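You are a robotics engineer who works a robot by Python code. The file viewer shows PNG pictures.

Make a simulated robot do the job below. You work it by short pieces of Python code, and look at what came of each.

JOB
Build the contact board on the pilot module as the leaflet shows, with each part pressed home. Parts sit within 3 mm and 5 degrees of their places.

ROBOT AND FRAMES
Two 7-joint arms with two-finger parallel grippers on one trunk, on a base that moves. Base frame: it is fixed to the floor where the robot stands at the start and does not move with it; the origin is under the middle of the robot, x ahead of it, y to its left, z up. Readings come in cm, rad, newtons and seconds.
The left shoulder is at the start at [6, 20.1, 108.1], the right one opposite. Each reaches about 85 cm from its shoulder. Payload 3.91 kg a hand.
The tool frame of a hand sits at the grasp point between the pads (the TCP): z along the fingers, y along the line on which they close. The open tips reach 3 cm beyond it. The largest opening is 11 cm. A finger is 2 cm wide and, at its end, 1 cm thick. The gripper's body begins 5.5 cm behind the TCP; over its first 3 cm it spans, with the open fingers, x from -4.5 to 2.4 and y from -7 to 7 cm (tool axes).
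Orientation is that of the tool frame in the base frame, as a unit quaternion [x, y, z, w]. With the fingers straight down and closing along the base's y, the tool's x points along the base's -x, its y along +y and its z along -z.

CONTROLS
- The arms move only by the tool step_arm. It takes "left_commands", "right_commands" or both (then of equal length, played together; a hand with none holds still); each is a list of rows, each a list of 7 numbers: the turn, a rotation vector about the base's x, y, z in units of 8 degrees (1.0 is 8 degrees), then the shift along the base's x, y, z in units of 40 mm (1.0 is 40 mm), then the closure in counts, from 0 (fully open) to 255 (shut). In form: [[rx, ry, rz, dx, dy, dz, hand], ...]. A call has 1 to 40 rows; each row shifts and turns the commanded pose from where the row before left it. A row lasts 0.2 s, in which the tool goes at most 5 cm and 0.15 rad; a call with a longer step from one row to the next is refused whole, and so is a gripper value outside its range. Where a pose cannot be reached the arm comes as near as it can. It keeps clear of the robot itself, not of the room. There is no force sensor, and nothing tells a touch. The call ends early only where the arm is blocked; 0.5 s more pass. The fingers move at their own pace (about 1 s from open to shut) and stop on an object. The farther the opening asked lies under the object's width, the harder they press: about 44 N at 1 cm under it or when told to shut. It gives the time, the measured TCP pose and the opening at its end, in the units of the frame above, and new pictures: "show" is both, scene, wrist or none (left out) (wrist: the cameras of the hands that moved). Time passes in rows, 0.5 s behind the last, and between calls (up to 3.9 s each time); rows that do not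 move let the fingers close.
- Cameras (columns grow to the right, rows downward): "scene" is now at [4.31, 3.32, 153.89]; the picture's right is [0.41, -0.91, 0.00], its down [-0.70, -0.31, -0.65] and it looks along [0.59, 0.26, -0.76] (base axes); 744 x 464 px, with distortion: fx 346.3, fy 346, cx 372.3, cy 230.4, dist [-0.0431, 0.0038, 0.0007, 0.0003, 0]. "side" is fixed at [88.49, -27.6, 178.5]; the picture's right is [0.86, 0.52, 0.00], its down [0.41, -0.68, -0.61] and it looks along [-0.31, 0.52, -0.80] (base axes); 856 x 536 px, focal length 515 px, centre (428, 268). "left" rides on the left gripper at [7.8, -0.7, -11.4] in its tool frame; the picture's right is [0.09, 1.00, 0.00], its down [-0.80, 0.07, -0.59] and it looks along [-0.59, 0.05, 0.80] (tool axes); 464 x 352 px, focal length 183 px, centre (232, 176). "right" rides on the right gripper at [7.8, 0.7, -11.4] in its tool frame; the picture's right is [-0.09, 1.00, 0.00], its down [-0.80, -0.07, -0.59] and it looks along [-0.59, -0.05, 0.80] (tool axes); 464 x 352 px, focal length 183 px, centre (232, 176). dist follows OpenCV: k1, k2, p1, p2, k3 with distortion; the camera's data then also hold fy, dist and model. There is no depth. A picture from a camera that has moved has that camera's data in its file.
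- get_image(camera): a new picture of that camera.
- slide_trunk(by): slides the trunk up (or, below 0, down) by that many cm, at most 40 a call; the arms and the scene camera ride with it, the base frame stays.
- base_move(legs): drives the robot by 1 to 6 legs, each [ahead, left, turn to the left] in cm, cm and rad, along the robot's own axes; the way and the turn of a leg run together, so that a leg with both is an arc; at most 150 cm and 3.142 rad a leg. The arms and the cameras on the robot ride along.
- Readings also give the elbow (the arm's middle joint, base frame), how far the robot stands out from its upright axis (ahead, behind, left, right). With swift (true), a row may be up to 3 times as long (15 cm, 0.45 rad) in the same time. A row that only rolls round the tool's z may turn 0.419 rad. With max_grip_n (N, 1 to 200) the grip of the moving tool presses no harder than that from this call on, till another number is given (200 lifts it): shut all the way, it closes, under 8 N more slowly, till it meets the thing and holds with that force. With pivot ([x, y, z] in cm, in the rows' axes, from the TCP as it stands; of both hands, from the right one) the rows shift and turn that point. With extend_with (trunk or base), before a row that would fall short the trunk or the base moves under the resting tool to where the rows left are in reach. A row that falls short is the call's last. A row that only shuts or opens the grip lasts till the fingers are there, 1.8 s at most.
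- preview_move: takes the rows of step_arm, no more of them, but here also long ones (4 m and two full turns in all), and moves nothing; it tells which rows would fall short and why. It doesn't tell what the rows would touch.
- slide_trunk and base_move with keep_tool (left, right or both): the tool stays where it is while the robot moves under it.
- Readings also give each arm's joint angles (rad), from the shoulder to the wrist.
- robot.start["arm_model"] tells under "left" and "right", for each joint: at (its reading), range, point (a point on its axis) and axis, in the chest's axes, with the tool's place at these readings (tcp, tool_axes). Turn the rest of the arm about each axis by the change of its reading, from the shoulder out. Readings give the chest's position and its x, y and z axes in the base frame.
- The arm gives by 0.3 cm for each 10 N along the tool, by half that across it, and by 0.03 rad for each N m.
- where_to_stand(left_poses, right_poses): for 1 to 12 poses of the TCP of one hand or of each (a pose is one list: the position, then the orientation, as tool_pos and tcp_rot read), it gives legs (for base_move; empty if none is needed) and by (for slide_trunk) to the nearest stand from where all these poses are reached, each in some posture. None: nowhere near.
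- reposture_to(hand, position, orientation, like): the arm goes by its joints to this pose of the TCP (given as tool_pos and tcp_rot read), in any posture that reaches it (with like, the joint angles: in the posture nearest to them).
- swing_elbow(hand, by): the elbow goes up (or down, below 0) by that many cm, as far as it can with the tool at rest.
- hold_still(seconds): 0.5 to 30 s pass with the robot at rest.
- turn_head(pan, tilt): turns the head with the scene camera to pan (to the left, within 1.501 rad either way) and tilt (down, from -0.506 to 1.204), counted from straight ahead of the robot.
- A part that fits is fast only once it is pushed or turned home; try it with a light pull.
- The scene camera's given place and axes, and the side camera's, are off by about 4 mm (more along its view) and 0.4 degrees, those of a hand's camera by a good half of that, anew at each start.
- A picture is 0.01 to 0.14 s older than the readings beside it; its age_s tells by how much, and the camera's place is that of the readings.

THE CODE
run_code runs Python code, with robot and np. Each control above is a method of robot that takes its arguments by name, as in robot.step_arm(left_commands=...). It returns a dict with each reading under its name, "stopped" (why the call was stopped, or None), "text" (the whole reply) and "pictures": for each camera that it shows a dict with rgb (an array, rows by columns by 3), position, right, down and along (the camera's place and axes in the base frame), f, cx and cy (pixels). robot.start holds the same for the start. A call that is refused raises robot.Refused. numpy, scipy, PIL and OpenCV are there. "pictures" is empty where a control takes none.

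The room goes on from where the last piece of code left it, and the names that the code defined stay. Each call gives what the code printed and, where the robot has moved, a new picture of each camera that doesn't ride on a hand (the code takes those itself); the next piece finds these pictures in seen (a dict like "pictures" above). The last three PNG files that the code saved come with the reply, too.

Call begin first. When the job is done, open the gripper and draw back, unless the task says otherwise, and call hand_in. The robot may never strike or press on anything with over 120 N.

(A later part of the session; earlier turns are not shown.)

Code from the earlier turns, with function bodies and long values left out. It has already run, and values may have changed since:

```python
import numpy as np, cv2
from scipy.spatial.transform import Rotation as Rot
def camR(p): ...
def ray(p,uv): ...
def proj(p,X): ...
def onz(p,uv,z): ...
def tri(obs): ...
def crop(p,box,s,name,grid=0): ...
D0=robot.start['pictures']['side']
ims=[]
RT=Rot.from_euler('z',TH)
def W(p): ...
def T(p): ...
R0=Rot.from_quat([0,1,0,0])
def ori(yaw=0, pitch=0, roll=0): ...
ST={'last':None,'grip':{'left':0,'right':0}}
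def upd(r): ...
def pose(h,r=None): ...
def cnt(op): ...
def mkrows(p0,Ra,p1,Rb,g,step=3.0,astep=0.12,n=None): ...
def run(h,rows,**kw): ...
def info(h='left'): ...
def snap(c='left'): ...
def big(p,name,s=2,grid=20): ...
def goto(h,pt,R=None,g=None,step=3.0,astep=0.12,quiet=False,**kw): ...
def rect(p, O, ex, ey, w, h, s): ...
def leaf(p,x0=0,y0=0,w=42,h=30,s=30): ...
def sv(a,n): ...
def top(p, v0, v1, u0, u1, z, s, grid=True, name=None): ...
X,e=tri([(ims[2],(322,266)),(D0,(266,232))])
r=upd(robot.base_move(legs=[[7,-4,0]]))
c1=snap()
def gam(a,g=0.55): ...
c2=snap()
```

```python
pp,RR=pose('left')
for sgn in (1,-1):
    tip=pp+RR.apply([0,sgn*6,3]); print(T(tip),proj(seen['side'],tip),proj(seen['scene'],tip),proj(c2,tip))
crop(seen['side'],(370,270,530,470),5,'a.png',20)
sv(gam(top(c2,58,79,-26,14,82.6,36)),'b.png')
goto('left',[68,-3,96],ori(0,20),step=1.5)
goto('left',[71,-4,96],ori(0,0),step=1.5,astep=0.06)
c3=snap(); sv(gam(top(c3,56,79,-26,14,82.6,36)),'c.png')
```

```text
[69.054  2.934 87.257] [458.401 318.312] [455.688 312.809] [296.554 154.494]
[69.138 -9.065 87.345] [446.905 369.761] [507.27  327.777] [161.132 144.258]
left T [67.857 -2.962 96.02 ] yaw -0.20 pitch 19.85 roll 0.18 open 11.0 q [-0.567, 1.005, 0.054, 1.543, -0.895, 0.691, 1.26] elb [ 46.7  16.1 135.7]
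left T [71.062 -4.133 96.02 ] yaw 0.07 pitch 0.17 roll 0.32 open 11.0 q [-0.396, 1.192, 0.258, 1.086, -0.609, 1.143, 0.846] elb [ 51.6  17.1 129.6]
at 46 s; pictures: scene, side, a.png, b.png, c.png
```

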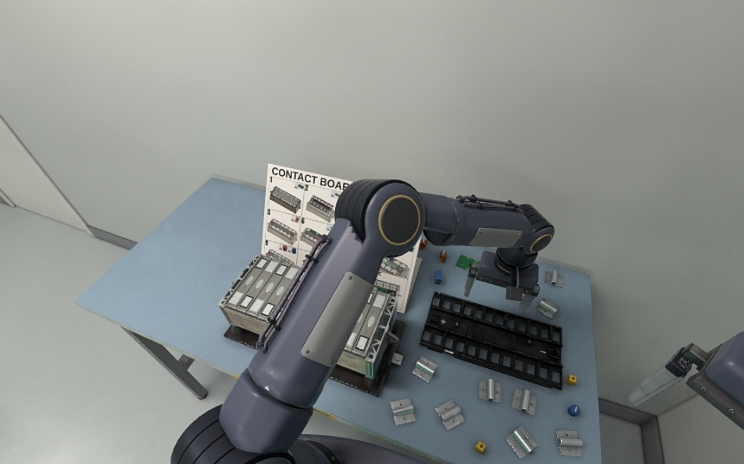

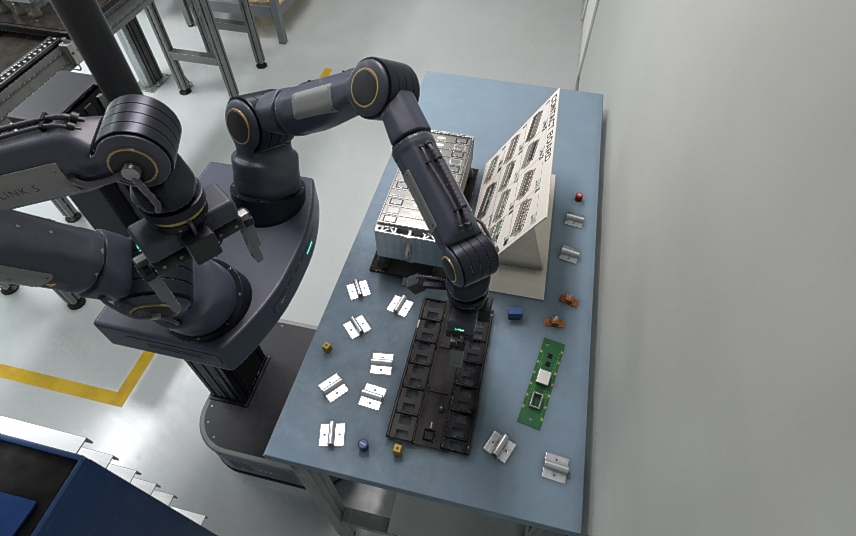

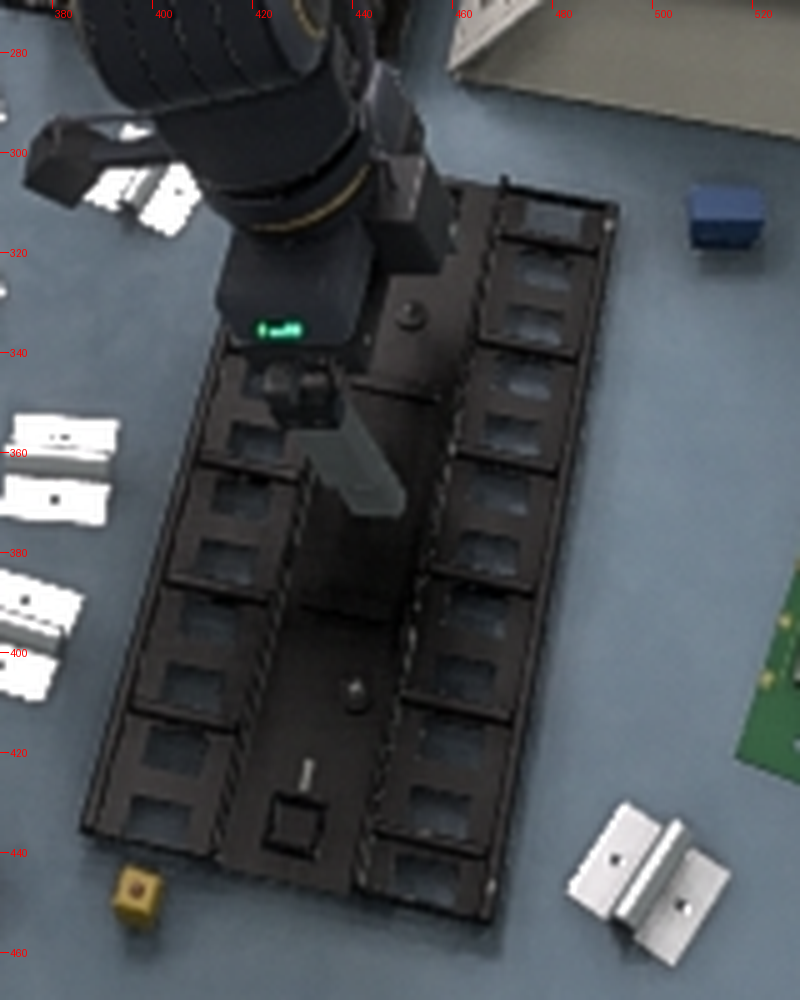

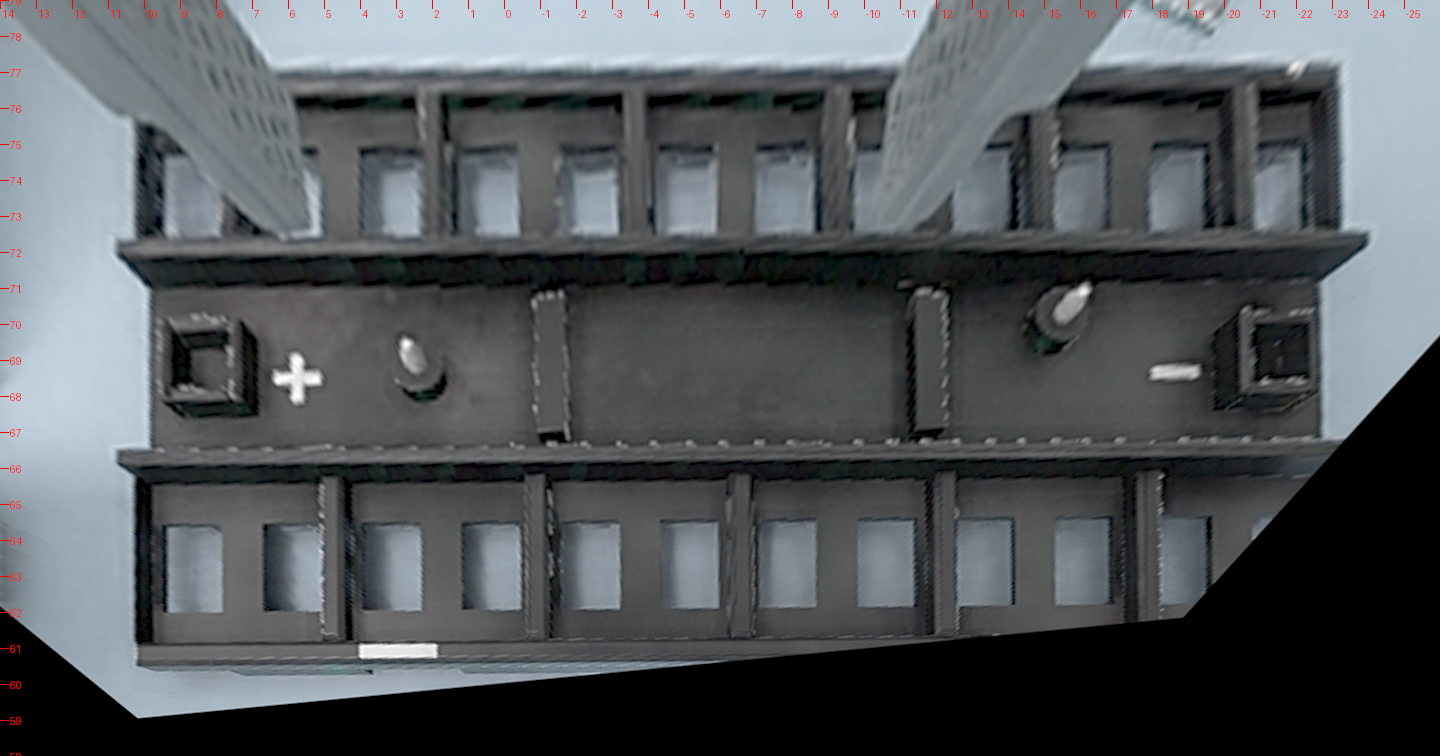

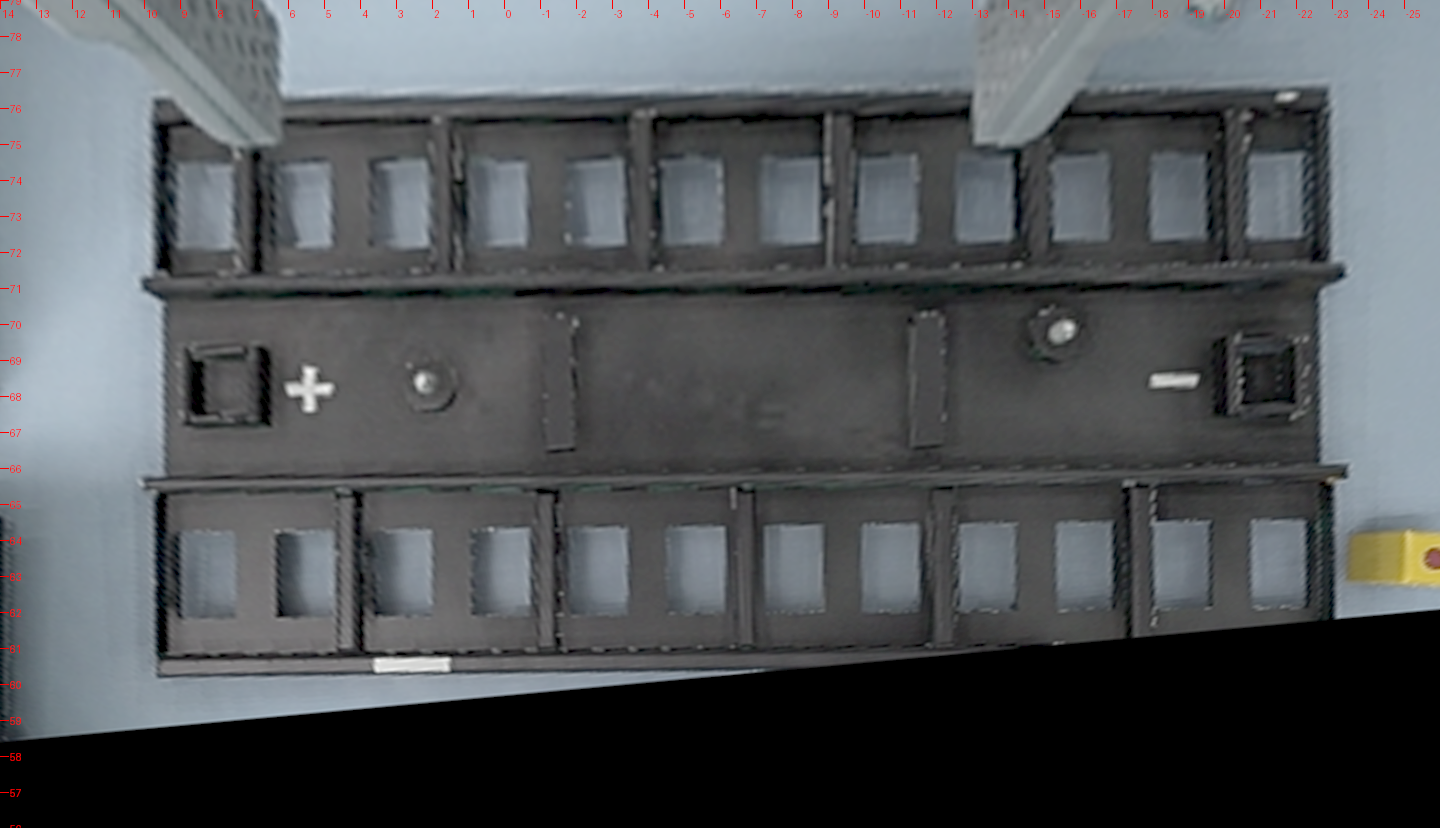

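```python
LOG=[]
def snap(c='left'):
    r=robot.get_image(camera=c)
    p=dict(r['pictures'][c]); 
    if c in('left','right'):
        rr=r if (c+'_tool_pos') in r else ST['last']
        p['tp']=np.array(rr[c+'_tool_pos']); p['tq']=np.array(rr[c+'_tcp_rot']); p['op']=rr[c+'_opening']; p['cam']=c
        LOG.append(p)
    return p
r=robot.get_image(camera='left'); print(r.keys())
CAL=[snap()]
for pt,o in [([70,-4,92],(0,0,0)),([68,0,92],(0,15,0)),([69,-6,92],(0,0,18)),([69,-4,92],(0,0,-18)),([68,-6,92],(-45,0,0)),([68,-8,92],(-90,0,0)),([68,-3,93],(-90,20,0)),([66,-8,93],(-90,-15,0)),([66,-6,96],(-135,0,0)),([68,-3,96],(0,0,0)),([68,-3,92],(45,0,0)),([68,-2,92],(90,0,0)),([68,-6,93],(90,20,0))]:
    goto('left',pt,ori(*o),step=2,astep=0.1)
    upd(robot.hold_still(seconds=0.5))
    CAL.append(snap())
sv(np.vstack([np.hstack([c['rgb'][:220] for c in CAL[i:i+3]]) for i in range(1,13,3)]),'a.png')
```

```text
dict_keys(['stopped', 'text', 'taken', 'pictures'])
left T [70.007 -3.919 91.73 ] yaw 0.07 pitch -0.05 roll -0.34 open 11.0 q [-0.379, 1.232, 0.236, 1.15, -0.621, 1.037, 0.871] elb [ 52.6  17.  128.3]
left T [68.074  0.025 92.05 ] yaw 0.01 pitch 15.03 roll 0.08 open 11.0 q [-0.461, 1.045, 0.066, 1.552, -0.864, 0.658, 1.166] elb [ 49.2  17.5 134. ]
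left T [68.986 -6.237 92.07 ] yaw -0.09 pitch -0.24 roll 17.85 open 11.0 q [-0.574, 1.393, 0.134, 0.888, -0.667, 1.367, 0.934] elb [ 50.8   9.  125.3]
left T [69.07  -3.827 92.17 ] yaw 0.03 pitch 0.20 roll -17.96 open 11.0 q [-0.194, 1.141, 0.358, 1.351, -0.539, 0.759, 0.756] elb [ 52.8  23.5 128.8]
left T [67.878 -6.153 91.94 ] yaw -45.42 pitch 0.17 roll -0.20 open 11.0 q [-0.353, 1.255, 0.386, 1.183, -0.778, 1.079, 0.218] elb [ 52.9  17.3 127.2]
left T [68.015 -7.879 91.91 ] yaw -89.90 pitch -0.09 roll -0.07 open 11.0 q [-0.325, 1.326, 0.52, 1.114, -0.906, 1.162, -0.504] elb [ 53.6  17.2 124.8]
left T [68.114 -3.109 93.21 ] yaw -90.16 pitch 19.98 roll 0.19 open 11.0 q [0.002, 1.18, 0.649, 1.421, -0.857, 0.834, -0.639] elb [ 54.1  28.8 125.9]
left T [66.042 -7.872 92.88 ] yaw -90.12 pitch -14.85 roll -0.31 open 11.0 q [-0.476, 1.368, 0.433, 1.016, -0.906, 1.393, -0.461] elb [ 52.3  12.2 125. ]
left T [65.921 -5.9   96.04 ] yaw -135.10 pitch -0.14 roll 0.22 open 11.0 q [-0.248, 1.22, 0.646, 1.269, -0.983, 1.22, -1.211] elb [ 53.5  20.9 127.2]
left T [68.01  -3.106 96.12 ] yaw 0.07 pitch -0.17 roll 0.38 open 11.0 q [-0.408, 1.108, 0.232, 1.251, -0.593, 1.073, 0.894] elb [ 50.5  18.1 131.8]
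left T [67.939 -2.968 91.82 ] yaw 45.05 pitch 0.49 roll -0.30 open 11.0 q [-0.475, 1.161, 0.061, 1.279, -0.468, 0.925, 1.614] elb [ 50.8  15.5 131.2]
left T [68.097 -1.958 92.16 ] yaw 90.26 pitch 0.12 roll 0.23 open 11.0 q [-0.548, 1.147, -0.094, 1.286, -0.279, 0.904, 2.269] elb [ 49.4  13.8 131.9]
left T [67.923 -5.916 93.19 ] yaw 90.24 pitch 19.82 roll -0.28 open 11.0 q [-0.747, 1.372, -0.209, 0.93, -0.342, 1.309, 2.398] elb [ 47.3   5.2 127.4]
at 78 s; pictures: scene, side, a.png
```

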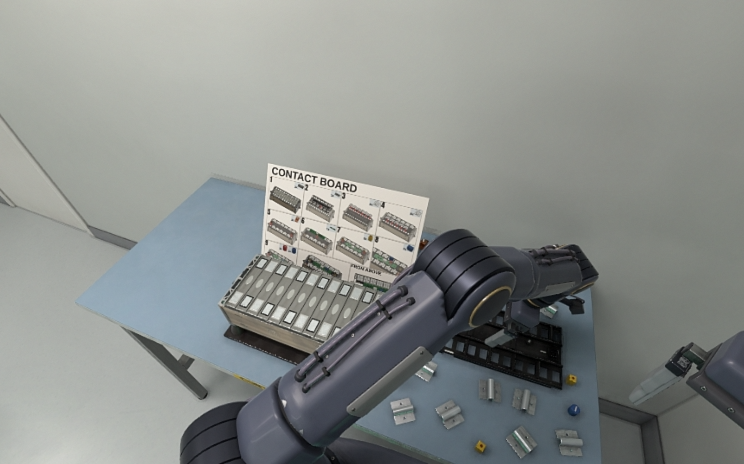

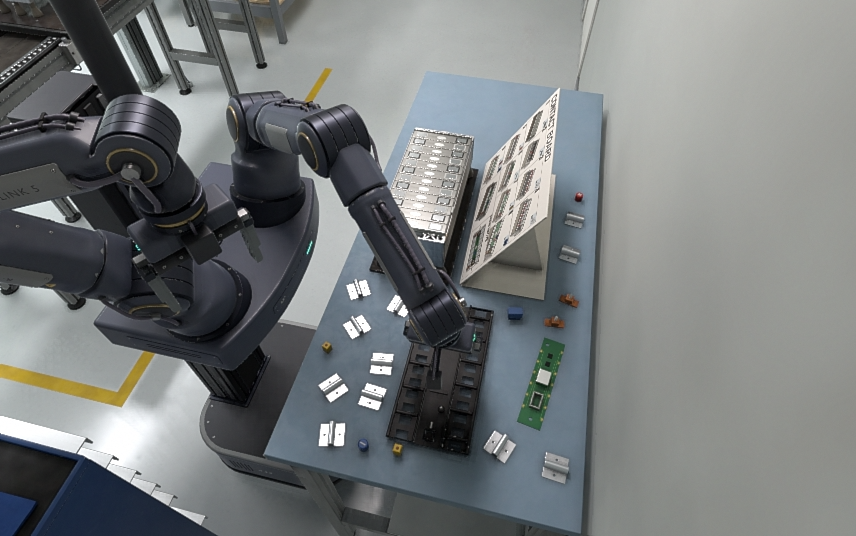

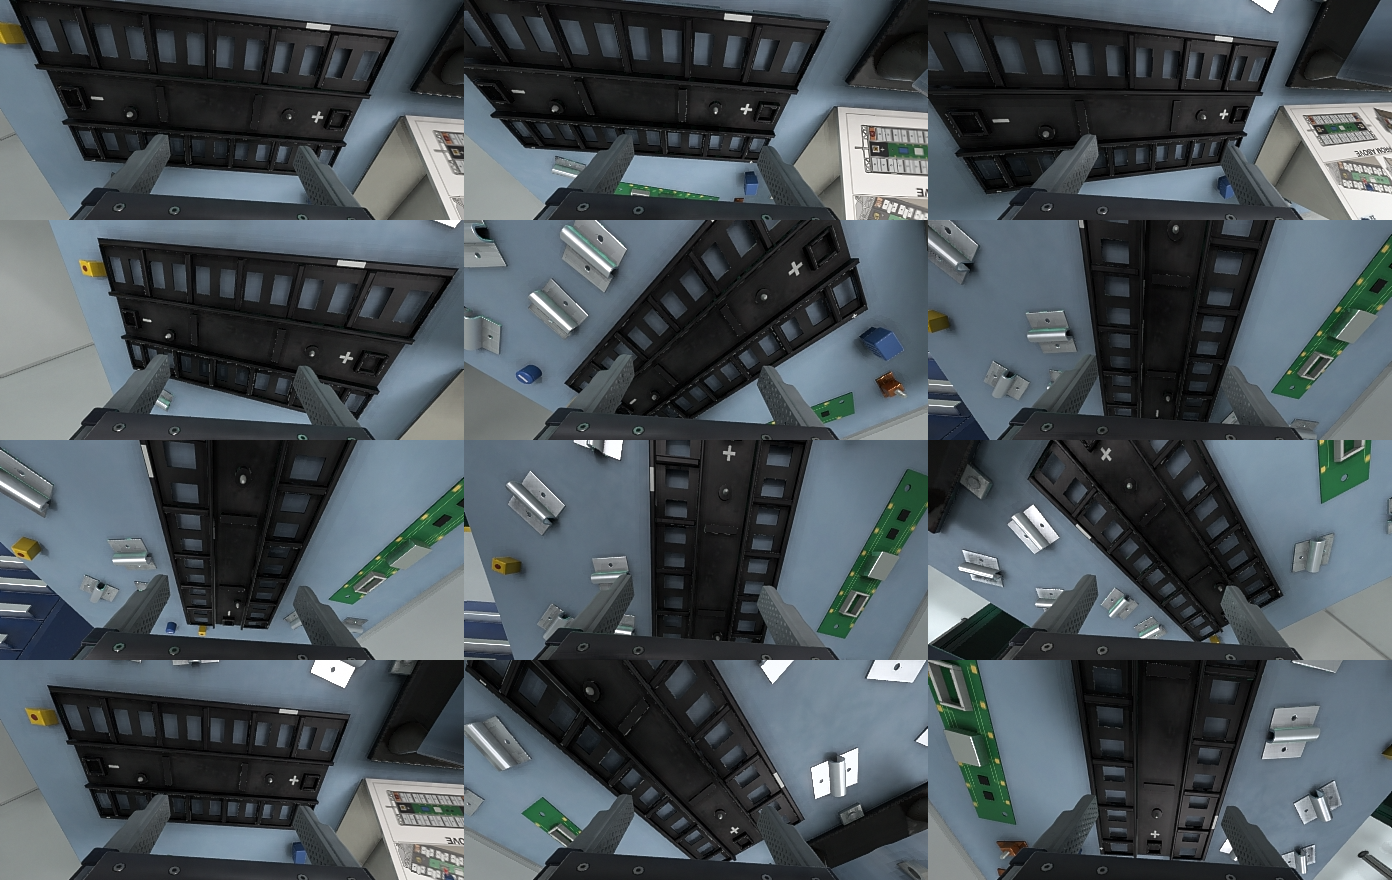

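```python
from scipy.optimize import least_squares
from scipy import ndimage as ndi
def gray(a): return a.astype(float)@np.array([0.299,0.587,0.114])
def patch(p,c,hv,hu,s=40):
    a=rect(p,[c[0]+hv,c[1]+hu,c[2]],[0,-1,0],[-1,0,0],2*hu,2*hv,s); return a
def vis(p,X,m=6,op=11):
    uv=proj(p,W(X))
    if ((W(X)-p['position'])@p['along'])<1: return False
    if not(m<uv[0]<464-m and m<uv[1]<190): return False
    if uv[1]>125 and (100<uv[0]<175 or 285<uv[0]<365): return False
    return True
def blob(p,c,hv,hu,bright=True,s=40,frac=0.5):
    g=gray(patch(p,c,hv,hu,s)); 
    if not bright: g=255-g
    g=ndi.gaussian_filter(g,1.0)
    H,Wd=g.shape
    lo=np.percentile(g,20); cen=g[H//2-int(.45*s):H//2+int(.45*s),Wd//2-int(.45*s):Wd//2+int(.45*s)]; hi=np.percentile(cen,90) if frac>=0.5 else np.median(cen)
    m=g>lo+frac*(hi-lo); L,n=ndi.label(m)
    if n==0: return None
    cs=ndi.center_of_mass(m,L,range(1,n+1)); ar=ndi.sum(m,L,range(1,n+1))
    k=np.argmin([np.hypot(y-H/2,x-Wd/2)+(1e3 if a<0.05*s*s else 0) for (y,x),a in zip(cs,ar)])
    ys,xs=np.nonzero(L==k+1)
    touch=ys.min()==0 or xs.min()==0 or ys.max()==H-1 or xs.max()==Wd-1
    y,x=cs[k]
    return np.array([c[0]+hv-(y+.5)/s,c[1]+hu-(x+.5)/s,c[2]]),ar[k]/s/s,touch
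# carrier model
cc=np.array([68.3,-6.6]); ca=np.radians(0.7)
def carpt(dv,du,z,cc=cc,ca=ca): return np.array([cc[0]+dv*np.cos(ca)-du*np.sin(ca),cc[1]+dv*np.sin(ca)+du*np.cos(ca),z])
OBS=[]
for i,p in enumerate(CAL):
    for name,X,hv,hu in [('plus',[68.2,5.45,82.6],1.1,1.0),('minus',[68.45,-18.6,82.6],0.7,1.1),('label',[60.55,2.55,83.0],0.6,1.6),('dot',[76.2,-21.7,83.0],0.6,0.7)]:
        if vis(p,np.array(X)+[hv,hu,0],1) and vis(p,np.array(X)-[hv,hu,0],1) and vis(p,X):
            b=blob(p,X,hv,hu)
            if b and not b[2]: OBS.append((i,name,proj(p,W(b[0])),b[0],b[1]))
    for row in (-1,1):
        for k in range(12):
            X=carpt(row*5.12,(k-5.5)*2.7,82.55)
            d=T(p['position'])-X
            if abs(d[1])/d[2]>0.35 or abs(d[0])/d[2]>0.6: continue
            if all(vis(p,X+[a,b,0],1) for a in(-1.5,1.5) for b in (-1,1)):
                b=blob(p,X,1.65,1.25,frac=0.42)
                if b and not b[2] and 3.2<b[1]<4.2: OBS.append((i,(row,k),proj(p,W(b[0])),b[0],b[1]))
print(len(OBS))
for o in OBS:
    if isinstance(o[1],str): print(o[0],o[1],o[3],round(o[4],2))
print([ (o[0],round(o[4],2)) for o in OBS if not isinstance(o[1],str)])
```

```text
56
0 plus [68.189  5.406 82.6  ] 0.64
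0 minus [ 68.431 -18.589  82.6  ] 0.38
0 label [60.578  2.453 83.   ] 0.73
1 minus [ 68.35  -18.431  82.6  ] 0.39
1 label [60.491  2.705 83.   ] 0.74
2 plus [68.237  5.398 82.6  ] 0.67
2 minus [ 68.463 -18.62   82.6  ] 0.4
2 label [60.662  2.425 83.   ] 0.76
3 plus [68.247  5.65  82.6  ] 0.7
3 minus [ 68.456 -18.621  82.6  ] 0.37
3 label [60.561  2.76  83.   ] 0.76
4 minus [ 68.375 -18.709  82.6  ] 0.38
4 label [60.495  2.419 83.   ] 0.75
5 plus [68.265  5.471 82.6  ] 0.65
7 minus [ 68.521 -18.852  82.6  ] 0.47
8 plus [68.423  5.529 82.6  ] 0.61
8 label [60.721  2.548 83.   ] 0.81
9 label [60.679  2.389 83.   ] 0.81
10 minus [ 68.333 -18.552  82.6  ] 0.41
10 label [60.539  2.43  83.   ] 0.75
11 plus [68.136  5.583 82.6  ] 0.68
12 plus [68.094  5.431 82.6  ] 0.63
13 plus [68.111  5.75  82.6  ] 0.72
[(0, np.float64(3.49)), (0, np.float64(3.57)), (0, np.float64(3.55)), (0, np.float64(3.86)), (0, np.float64(3.62)), (0, np.float64(3.75)), (1, np.float64(3.61)), (1, np.float64(3.64)), (3, np.float64(3.47)), (3, np.float64(3.27)), (4, np.float64(3.78)), (4, np.float64(3.82)), (4, np.float64(3.72)), (4, np.float64(3.49)), (5, np.float64(3.76)), (5, np.float64(3.59)), (5, np.float64(3.55)), (5, np.float64(3.57)), (6, np.float64(3.68)), (7, np.float64(3.43)), (8, np.float64(3.53)), (8, np.float64(3.51)), (9, np.float64(3.84)), (9, np.float64(3.67)), (9, np.float64(3.4)), (9, np.float64(3.86)), (9, np.float64(3.62)), (10, np.float64(3.78)), (10, np.float64(3.88)), (10, np.float64(3.38)), (10, np.float64(3.94)), (10, np.float64(3.73)), (12, np.float64(3.27))]
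at 78 s; pictures: none, as the robot has not moved
```

```python
def corr(p,d):
    q=dict(p); Rm=camR(p)
    q['position']=np.array(p['position'])+Rm@d[:3]
    Rn=Rm@Rot.from_rotvec(d[3:6]).as_matrix()
    q['right'],q['down'],q['along']=Rn[:,0],Rn[:,1],Rn[:,2]
    if len(d)>6: q['cx']=p['cx']+d[6]; q['cy']=p['cy']+d[7]
    return q
names=['plus','minus','label','dot']
def res(x,ret=False,pp=-0.5):
    d=np.r_[x[:6],pp,pp]; c=x[6:12]; P=x[12:].reshape(4,3)
    cams=[corr(p,d) for p in CAL]
    out=[]
    for i,n,uv,_,_ in OBS:
        if isinstance(n,str): X=P[names.index(n)]; w=1
        else: X=carpt(n[0]*c[4],(n[1]-5.5)*c[5],c[3],c[:2],c[2]); w=0.6
        out.append(w*(proj(cams[i],W(X))-uv))
    out=np.array(out)
    if ret: return out
    return np.r_[out.ravel()/0.3,x[:3]/0.2,x[3:6]/0.004,(P[3]-[76.2,-21.7,83])]
x0=np.r_[np.zeros(6),68.3,-6.6,0.012,82.55,5.12,2.7,68.2,5.45,82.6,68.45,-18.6,82.6,60.55,2.55,83,76.2,-21.7,83]
for pp in (0,-0.5):
    s=least_squares(res,x0,kwargs=dict(pp=pp),loss='soft_l1')
    cov=np.linalg.inv(s.jac.T@s.jac)
    print(pp,s.cost,s.x[:3],np.degrees(s.x[3:6]),s.x[6:],np.sqrt(np.diag(cov))[:12]); 
rr=res(s.x,True)
for i in range(len(CAL)):
    k=[j for j,o in enumerate(OBS) if o[0]==i]; print(i,len(k),rr[k].mean(0),rr[k].std(0))
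```

```text
0 64.15904043459949 [-0.065  0.242 -0.005] [ 0.281 -0.19   0.241] [ 68.412  -6.81    0.004  82.37    5.13    2.716  68.247   5.247  83.056  68.383 -18.645  82.804  60.688   2.361  83.48   76.2   -21.7    83.   ] [0.077 0.071 0.079 0.003 0.003 0.003 0.021 0.024 0.004 0.101 0.029 0.016]
-0.5 63.22034301445866 [-0.102  0.245  0.018] [ 0.422 -0.221  0.189] [ 68.413  -6.807   0.005  82.401   5.128   2.717  68.234   5.232  83.096  68.4   -18.651  82.819  60.687   2.345  83.506  76.2   -21.7    83.   ] [0.079 0.071 0.08  0.003 0.003 0.003 0.02  0.023 0.004 0.1   0.028 0.016]
0 9 [ 0.107 -0.237] [0.293 0.2  ]
1 4 [-1.584  0.069] [0.329 0.129]
2 3 [0.212 0.276] [0.262 0.395]
3 5 [ 0.215 -0.309] [0.353 0.264]
4 6 [-0.005  0.194] [0.196 0.201]
5 5 [ 0.247 -0.025] [0.105 0.1  ]
6 1 [ 0.253 -0.448] [0. 0.]
7 2 [-0.181 -0.558] [0.296 0.362]
8 4 [-0.459  0.008] [0.24  0.229]
9 6 [0.206 0.146] [0.265 0.217]
10 7 [0.002 0.365] [0.281 0.205]
11 1 [-0.468 -0.253] [0. 0.]
12 2 [-0.145 -0.079] [0.099 0.039]
13 1 [ 0.074 -0.405] [0. 0.]
at 78 s; pictures: none, as the robot has not moved
```

```python
for p in CAL[:14]:
    Rt=Rot.from_quat(p['tq']); print(Rt.inv().apply(p['position']-p['tp']), np.degrees((Rt.inv()*Rot.from_matrix(camR(p))).as_rotvec()))
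goto('left',[66,-4,99],ori(0,0),step=2)
goto('left',[72,-4,99],ori(0,60),step=2)
FO=[]
for op in (11,8,5,2.5,1.0,0):
    g=cnt(op); r=run('left',[[0,0,0,0,0,0,g]]); upd(robot.hold_still(seconds=0.5)); FO.append(snap()); info()
ST['grip']['left']=255
sv(np.vstack([np.hstack([cv2.resize(c['rgb'][110:210,120:350],None,fx=3,fy=3,interpolation=cv2.INTER_CUBIC) for c in FO[i:i+2]]) for i in range(0,6,2)]),'a.png')
```

```text
[  7.784  -0.737 -11.257] [-29.501 -27.05   81.691]
[  7.837  -0.571 -11.459] [-29.515 -26.771  81.782]
[  7.775  -0.649 -11.383] [-29.45  -26.845  81.956]
[  7.716  -0.501 -11.514] [-29.409 -27.084  81.959]
[  7.914  -0.791 -11.384] [-29.475 -26.974  81.762]
[  7.835  -0.721 -11.438] [-29.473 -27.044  81.902]
[  7.601  -0.707 -11.487] [-29.415 -26.874  81.942]
[  7.91   -0.629 -11.513] [-29.442 -27.059  81.858]
[  7.926  -0.655 -11.443] [-29.686 -26.942  82.004]
[  7.898  -0.739 -11.455] [-29.488 -26.916  81.911]
[  7.852  -0.771 -11.206] [-29.543 -26.989  81.788]
[  7.668  -0.445 -11.414] [-29.483 -27.086  81.795]
[  7.801  -0.612 -11.409] [-29.46  -26.972  81.879]
[  7.591  -0.717 -11.428] [-29.53  -26.906  81.914]
left T [66.119 -4.146 99.04 ] yaw -0.16 pitch -0.00 roll 0.00 open 11.0 q [-0.463, 1.038, 0.216, 1.304, -0.543, 1.086, 0.908] elb [ 48.9  17.6 134.3]
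left T [72.034 -3.921 99.02 ] yaw 0.11 pitch 59.74 roll 0.15 open 11.0 q [-1.154, 1.225, -0.642, 1.733, -1.988, 0.435, 2.779] elb [ 35.9   0.9 133.7]
left T [72.004 -4.048 99.06 ] yaw 0.11 pitch 59.74 roll 0.15 open 11.0 q [-1.155, 1.227, -0.642, 1.73, -1.981, 0.433, 2.773] elb [ 35.8   0.9 134. ]
left T [72.018 -3.937 99.18 ] yaw 0.12 pitch 59.65 roll 0.16 open 7.99 q [-1.155, 1.225, -0.642, 1.731, -1.979, 0.433, 2.77] elb [ 35.8   0.5 134.3]
left T [72.045 -4.019 98.93 ] yaw 0.11 pitch 60.01 roll -0.15 open 4.99 q [-1.15, 1.223, -0.635, 1.731, -1.993, 0.44, 2.786] elb [ 35.8   0.8 134.3]
left T [72.028 -3.972 98.97 ] yaw 0.10 pitch 59.86 roll -0.13 open 2.49 q [-1.15, 1.222, -0.635, 1.733, -1.993, 0.438, 2.782] elb [ 35.9   0.9 134.4]
left T [71.981 -4.02  98.97 ] yaw 0.29 pitch 60.21 roll 0.11 open 1.0 q [-1.154, 1.225, -0.635, 1.735, -1.993, 0.447, 2.784] elb [ 35.9   0.8 134.3]
left T [71.924 -3.97  98.95 ] yaw 0.17 pitch 60.17 roll 0.18 open 0.0 q [-1.154, 1.227, -0.637, 1.731, -1.988, 0.443, 2.779] elb [ 35.9   0.8 134.3]
at 91 s; pictures: scene, side, a.png
```

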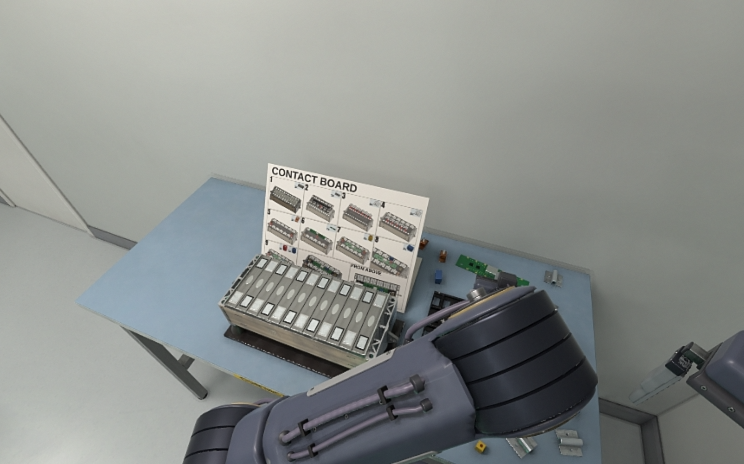

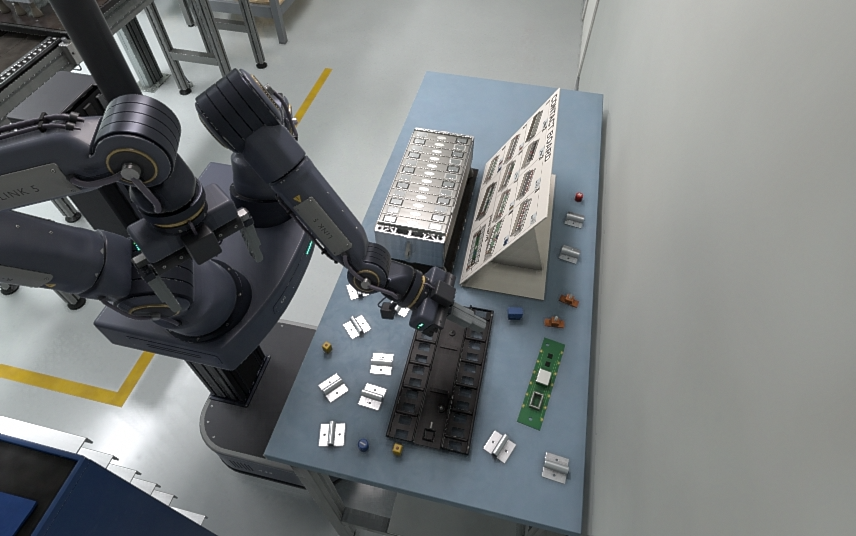

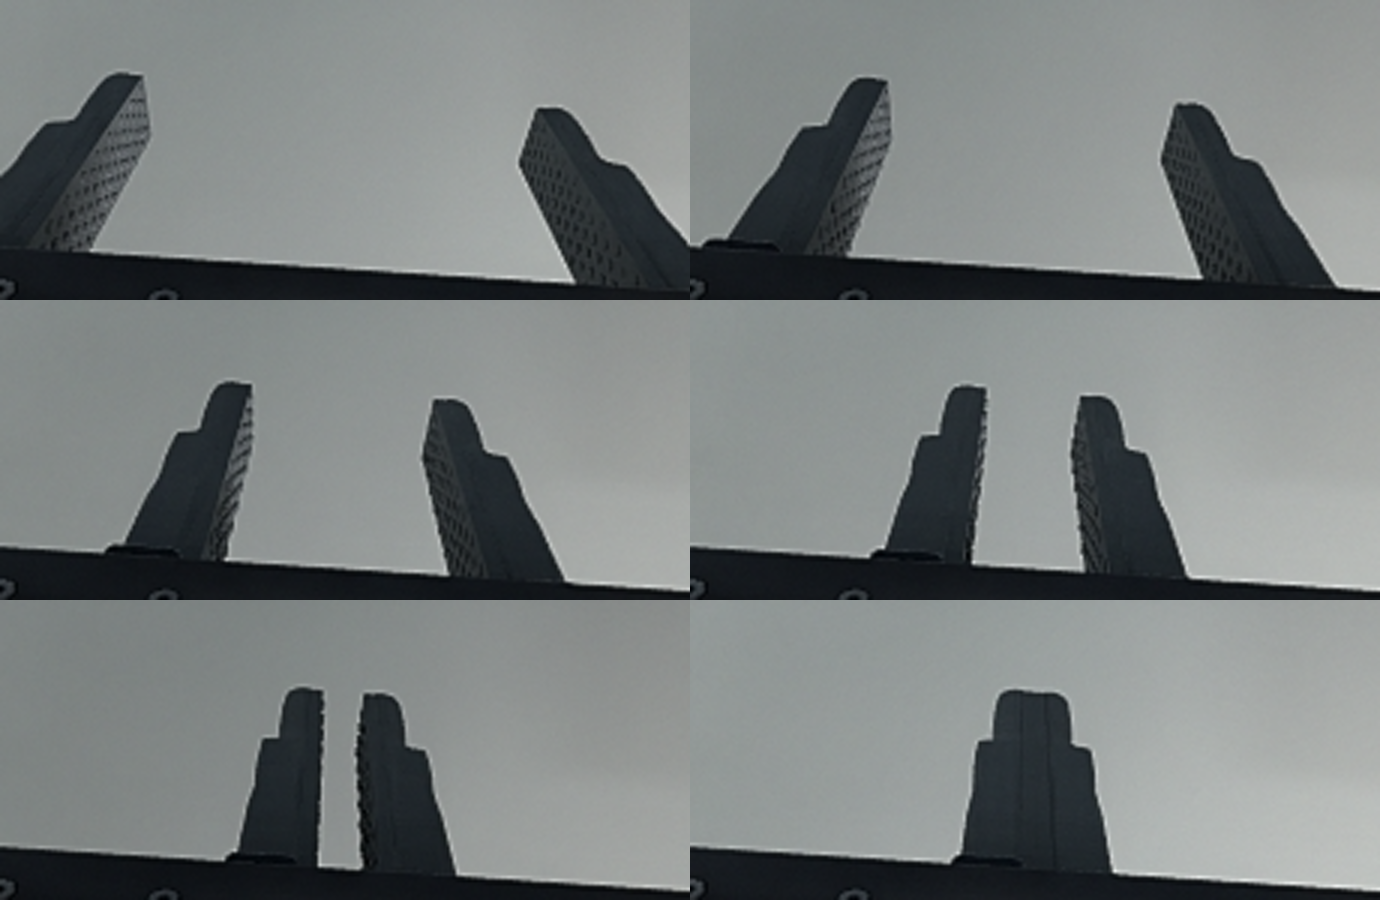

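```python
for p in FO:
    print(T(p['position']),np.degrees((Rot.from_matrix(camR(FO[0])).inv()*Rot.from_matrix(camR(p))).as_rotvec()), T(p['tp']))
ps=[snap() for i in range(3)]
for p in ps: print(p['position'],p['along'],p['age_s'])
Ms=[Rot.from_quat(p['tq']).inv()*Rot.from_matrix(camR(p)) for p in LOG]
MR=Rot.concatenate(Ms).mean(); MT=np.mean([Rot.from_quat(p['tq']).inv().apply(p['position']-p['tp']) for p in LOG[:21]],0)
print(MR.as_matrix().T,MT)
print(robot.get_image(camera='left')['text'])
sv(np.vstack([np.hstack([cv2.resize(FO[i]['rgb'][125:175,a:a+50],None,fx=7,fy=7,interpolation=cv2.INTER_CUBIC) for i,a in L]) for L in ([(0,135),(0,280),(1,155),(1,260)],[(2,175),(2,245),(3,200),(5,210)])]),'a.png')
```

```text
[58.209 -4.695 98.1  ] [0. 0. 0.] [72.004 -4.048 99.06 ]
[58.159 -4.72  98.17 ] [ 0.079 -0.046  0.185] [72.018 -3.937 99.18 ]
[58.219 -4.729 97.94 ] [-0.102  0.025 -0.247] [72.045 -4.019 98.93 ]
[58.212 -4.685 97.99 ] [-0.049  0.028 -0.189] [72.028 -3.972 98.97 ]
[58.168 -4.692 97.84 ] [-0.444 -0.086  0.032] [71.981 -4.02  98.97 ]
[58.219 -4.698 97.87 ] [-0.392 -0.087  0.095] [71.924 -3.97  98.95 ]
[56.85 13.4  97.87] [0.928 0.355 0.114] 0.085
[56.85 13.4  97.87] [0.928 0.355 0.114] 0.085
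[56.85 13.4  97.87] [0.928 0.355 0.114] 0.085
[[ 0.087  0.996 -0.   ]
 [-0.801  0.07  -0.595]
 [-0.592  0.052  0.804]] [  7.794  -0.666 -11.417]
taken
at 91 s; pictures: a.png
```

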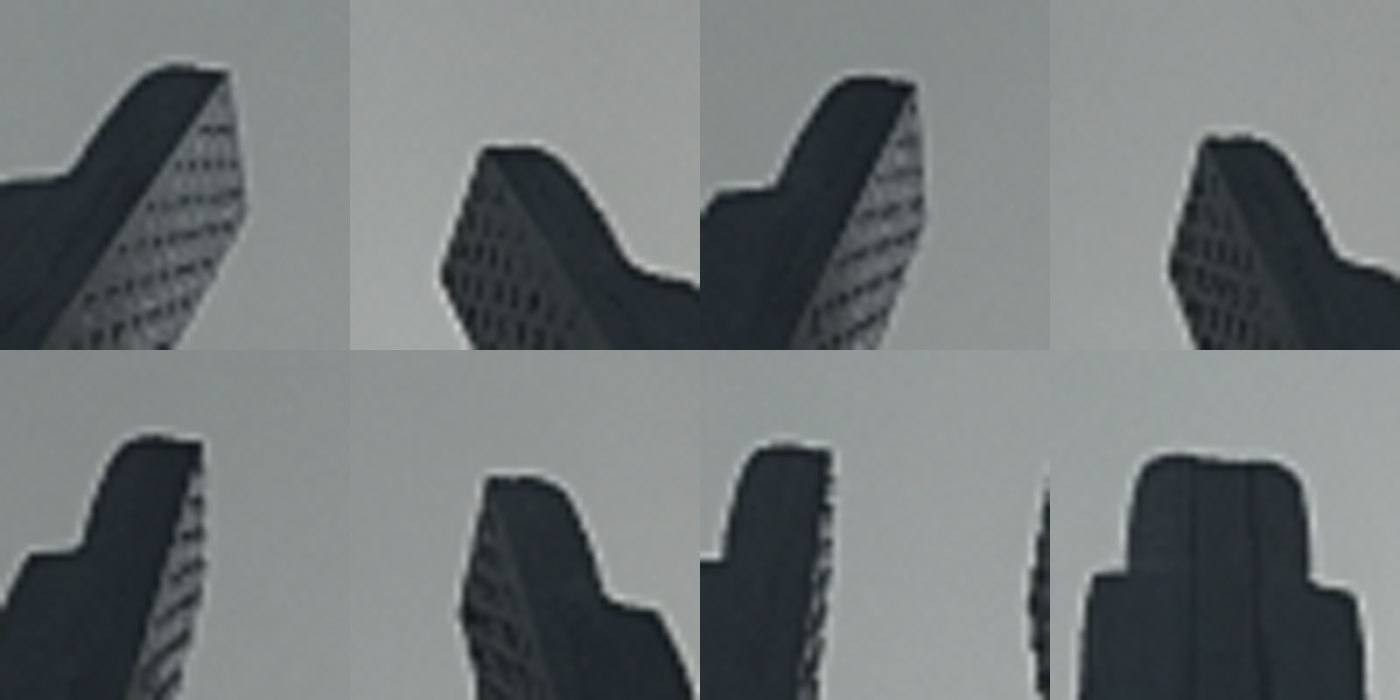

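```python
def tool_from_cam(p):
    Rt=Rot.from_matrix(camR(p))*MR.inv(); return T(np.array(p['position'])-Rt.apply(MT)),Rt
def eul(R):
    e=(RT.inv()*R*R0.inv()).as_euler('yxz',degrees=True); return np.array([e[2],-e[0],e[1]])
goto('left',[68,-4,99],ori(0,0),g=0,step=2)
goto('left',[69,-2,93],ori(0,0),g=0,step=2)
def rep(tag):
    p=snap(); t,Rt=tool_from_cam(p)
    b=blob(p,[68.2,5.45,82.6],1.1,1.0); b2=blob(p,[68.45,-18.6,82.6],0.7,1.1)
    print(tag,ST['last']['time_s'],'read',T(p['tp']),eul(Rot.from_quat(p['tq'])).round(2),'cam',t,eul(Rt).round(2),'plus',b[0][:2],proj(p,W(b[0])).round(2),'minus',b2[0][:2])
rep('a')
for i in range(3):
    upd(robot.hold_still(seconds=0.5)); rep('hold')
for i in range(3):
    run('left',[[0,0,0,0,0,0,0]]); rep('zero')
for i in range(4):
    run('left',[[0,0,0,*(W([0,0.1,0])/4),0]]); rep('+1mm')
```

```text
left T [68.069 -4.029 99.16 ] yaw -0.04 pitch -0.20 roll -0.55 open 11.0 q [-0.449, 1.072, 0.206, 1.218, -0.52, 1.117, 0.855] elb [ 49.6  17.9 133.2]
left T [68.798 -1.932 92.94 ] yaw -0.04 pitch 0.11 roll -0.02 open 11.0 q [-0.4, 1.152, 0.159, 1.255, -0.557, 0.984, 0.843] elb [ 51.3  17.8 130.6]
a 95.1 read [68.798 -1.932 92.94 ] [-0.04  0.11 -0.02] cam [68.99  -1.991 92.829] [ 0.04  0.04 -0.  ] plus [68.268  5.46 ] [294.17 120.68] minus [ 68.488 -18.632]
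hold 95.6 read [68.795 -1.941 92.96 ] [-0.04  0.11 -0.02] cam [68.984 -2.01  92.85 ] [ 0.05  0.05 -0.01] plus [68.268  5.456] [294.26 120.67] minus [ 68.476 -18.613]
hold 96.1 read [68.792 -1.951 92.96 ] [-0.04  0.11 -0.02] cam [68.984 -2.01  92.85 ] [ 0.05  0.05 -0.01] plus [68.267  5.456] [294.25 120.67] minus [ 68.477 -18.613]
hold 96.6 read [68.792 -1.951 92.96 ] [-0.04  0.11 -0.02] cam [68.983 -2.01  92.849] [ 0.05  0.04 -0.01] plus [68.268  5.461] [294.28 120.7 ] minus [ 68.478 -18.615]
zero 96.8 read [68.792 -1.951 92.96 ] [-0.04  0.11 -0.02] cam [68.984 -2.01  92.84 ] [ 0.05  0.05 -0.01] plus [68.266  5.454] [294.27 120.69] minus [ 68.472 -18.605]
zero 97.1 read [68.792 -1.951 92.96 ] [-0.04  0.11 -0.02] cam [68.984 -2.01  92.84 ] [ 0.05  0.05 -0.01] plus [68.265  5.455] [294.27 120.68] minus [ 68.472 -18.605]
zero 97.4 read [68.792 -1.951 92.96 ] [-0.04  0.11 -0.02] cam [68.983 -2.01  92.849] [ 0.05  0.04 -0.01] plus [68.266  5.457] [294.26 120.68] minus [ 68.474 -18.612]
+1mm 97.9 read [68.887 -1.887 92.98 ] [-0.04  0.11 -0.02] cam [68.901 -1.79  92.78 ] [ 0.05  0.06 -0.05] plus [68.148  5.575] [293.75 120.52] minus [ 68.368 -18.407]
+1mm 98.4 read [68.991 -1.92  92.84 ] [-0.04  0.11 -0.02] cam [68.938 -1.832 92.738] [-0.03  0.05 -0.14] plus [68.135  5.45 ] [293.44 120.14] minus [ 68.335 -18.483]
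+1mm 99.1 read [69.026 -1.617 92.94 ] [-0.04  0.24  0.08] cam [69.002 -1.793 92.834] [ 0.06  0.17 -0.15] plus [68.264  5.372] [292.18 120.25] minus [ 68.492 -18.686]
+1mm 99.5 read [68.918 -1.561 92.95 ] [-0.04  0.11 -0.02] cam [68.995 -1.618 92.872] [ 0.02  0.14 -0.04] plus [68.228  5.48 ] [291.42 119.79] minus [ 68.438 -18.607]
at 100 s; pictures: scene, side
```

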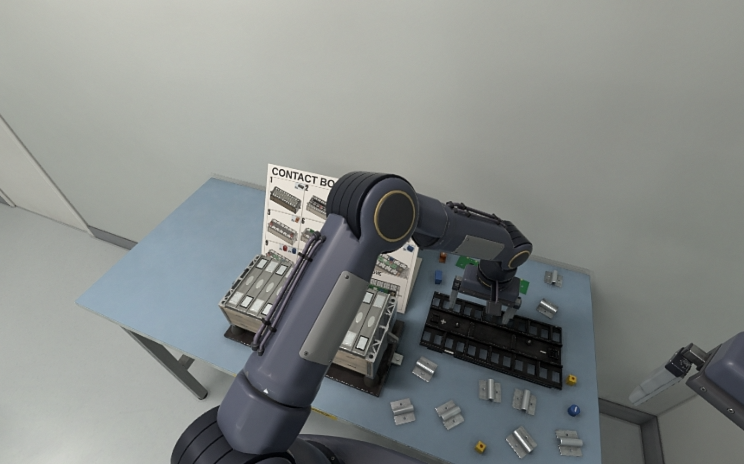

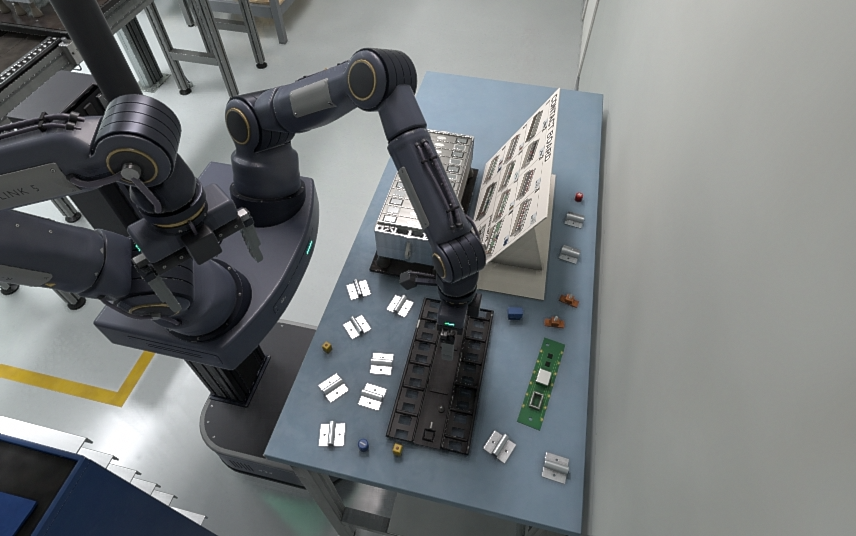

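```python
def avgpose(p):
    t,Rt=tool_from_cam(p)
    Rr=Rot.from_quat(p['tq'])
    Rm=Rot.concatenate([Rt,Rt,Rr]).mean()
    return (W(t)+p['tp'])/2,Rm
def mkcam(p,pos,Rt,d,pp=0):
    Rm=(Rt*MR).as_matrix(); q={k:p[k] for k in('rgb','f','cx','cy')}
    q['position']=pos+Rt.apply(MT)+Rm@d[:3]
    Rn=Rm@Rot.from_rotvec(d[3:6]).as_matrix()
    q['right'],q['down'],q['along']=Rn[:,0],Rn[:,1],Rn[:,2]
    q['cx']+=pp; q['cy']+=pp
    return q
FT=[(11,-1,1,167.3,134.9),(11,-1,-1,169.9,154.1),(11,1,1,298.6,145.7),(11,1,-1,292.4,163.4),(7.99,-1,1,185.6,136.6),(7.99,-1,-1,187.0,155.3),(7.99,1,1,281.4,144.4),(7.99,1,-1,276.6,162.9),(4.99,-1,1,203.7,137.9),(4.99,1,1,264.0,142.9),(4.99,1,-1,260.3,162.0),(2.49,-1,1,218.6,139.0)]
AP=[avgpose(p) for p in CAL]; N=len(CAL)
def res2(x,ret=False,pp=-0.5):
    d=x[:6]; c=x[6:12]; P=x[12:21].reshape(3,3); f=x[21:24]; E=x[24:].reshape(N,6)
    cams=[mkcam(p,AP[i][0]+E[i,:3],Rot.from_rotvec(E[i,3:])*AP[i][1],d,pp) for i,p in enumerate(CAL)]
    out=[]
    for i,n,uv,_,_ in OBS:
        if isinstance(n,str): X=P[names.index(n)]; w=1/0.15
        else: X=carpt(n[0]*c[4],(n[1]-5.5)*c[5],c[3],c[:2],c[2]); w=1/0.3
        out.append(w*(proj(cams[i],W(X))-uv))
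    c0=mkcam(CAL[0],np.zeros(3),Rot.identity(),d,pp)
    ft=np.array([proj(c0,[sx*f[0],sy*(op/2+f[1]),f[2]])-[u,v] for op,sy,sx,u,v in FT])
    if ret: return np.array(out),ft
    return np.r_[np.ravel(out),ft.ravel()/0.35,x[:3]/0.2,x[3:6]/0.004,E[:,:3].ravel()/0.055,E[:,3:].ravel()/0.0013,(f-[1,0,3])/[0.1,0.1,0.2],(P[0,2]-P[1,2])/0.02]
x0=np.r_[np.zeros(6),68.3,-6.6,0.012,82.55,5.12,2.7,68.2,5.45,82.6,68.45,-18.6,82.6,60.55,2.55,83,1,0,3,np.zeros(N*6)]
for pp in (0,-0.5):
    s=least_squares(res2,x0,kwargs=dict(pp=pp),loss='soft_l1')
    cov=np.linalg.inv(s.jac.T@s.jac)
    print(pp,s.cost,s.x[:3],np.degrees(s.x[3:6]),s.x[6:24],'\n sd',np.sqrt(np.diag(cov))[:24]); 
print(res2(s.x,True)[1].T, s.x[24:].reshape(N,6).std(0))
DL=s.x[:6].copy(); EC=s.x[24:].reshape(N,6).copy()
CC=[mkcam(p,AP[i][0]+EC[i,:3],Rot.from_rotvec(EC[i,3:])*AP[i][1],DL,-0.5) for i,p in enumerate(CAL)]
crop(gam(CAL[2]['rgb']),(230,10,400,170),7,'a.png',10)
crop(gam(CAL[5]['rgb']),(240,0,420,130),7,'b.png',10)
crop(gam(CAL[8]['rgb']),(170,0,350,130),7,'c.png',10)
```

```text
0 32.015063518432825 [-0.152  0.063  0.11 ] [ 0.02   0.118 -0.073] [ 68.395  -6.758   0.009  82.529   5.072   2.685  68.184   5.216  82.943  68.427 -18.456  82.943  60.691   2.239  83.505   0.92    0.069   2.876] 
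 sd [0.042 0.073 0.109 0.002 0.002 0.002 0.026 0.028 0.003 0.116 0.031 0.016 0.031 0.06  0.104 0.041 0.089 0.104 0.043 0.045 0.106 0.014 0.02  0.106]
-0.5 31.449530783391356 [-0.169  0.061  0.109] [ 0.139  0.032 -0.109] [ 68.394  -6.761   0.01   82.541   5.078   2.689  68.178   5.214  82.962  68.429 -18.469  82.961  60.683   2.233  83.522   0.92    0.068   2.861] 
 sd [0.04  0.074 0.111 0.002 0.002 0.002 0.026 0.028 0.003 0.118 0.032 0.016 0.031 0.06  0.105 0.041 0.089 0.105 0.043 0.045 0.107 0.014 0.02  0.107]
[[ 0.028 -0.134 -0.022  0.076  0.053 -0.138  0.009 -0.21   0.03   0.125 -0.095  0.054]
 [ 0.014  0.139  0.031  0.291 -0.176  0.256 -0.084 -0.449  0.014 -0.009 -0.795  0.144]] [0.026 0.037 0.036 0.    0.    0.001]
at 100 s; pictures: a.png, b.png, c.png
```

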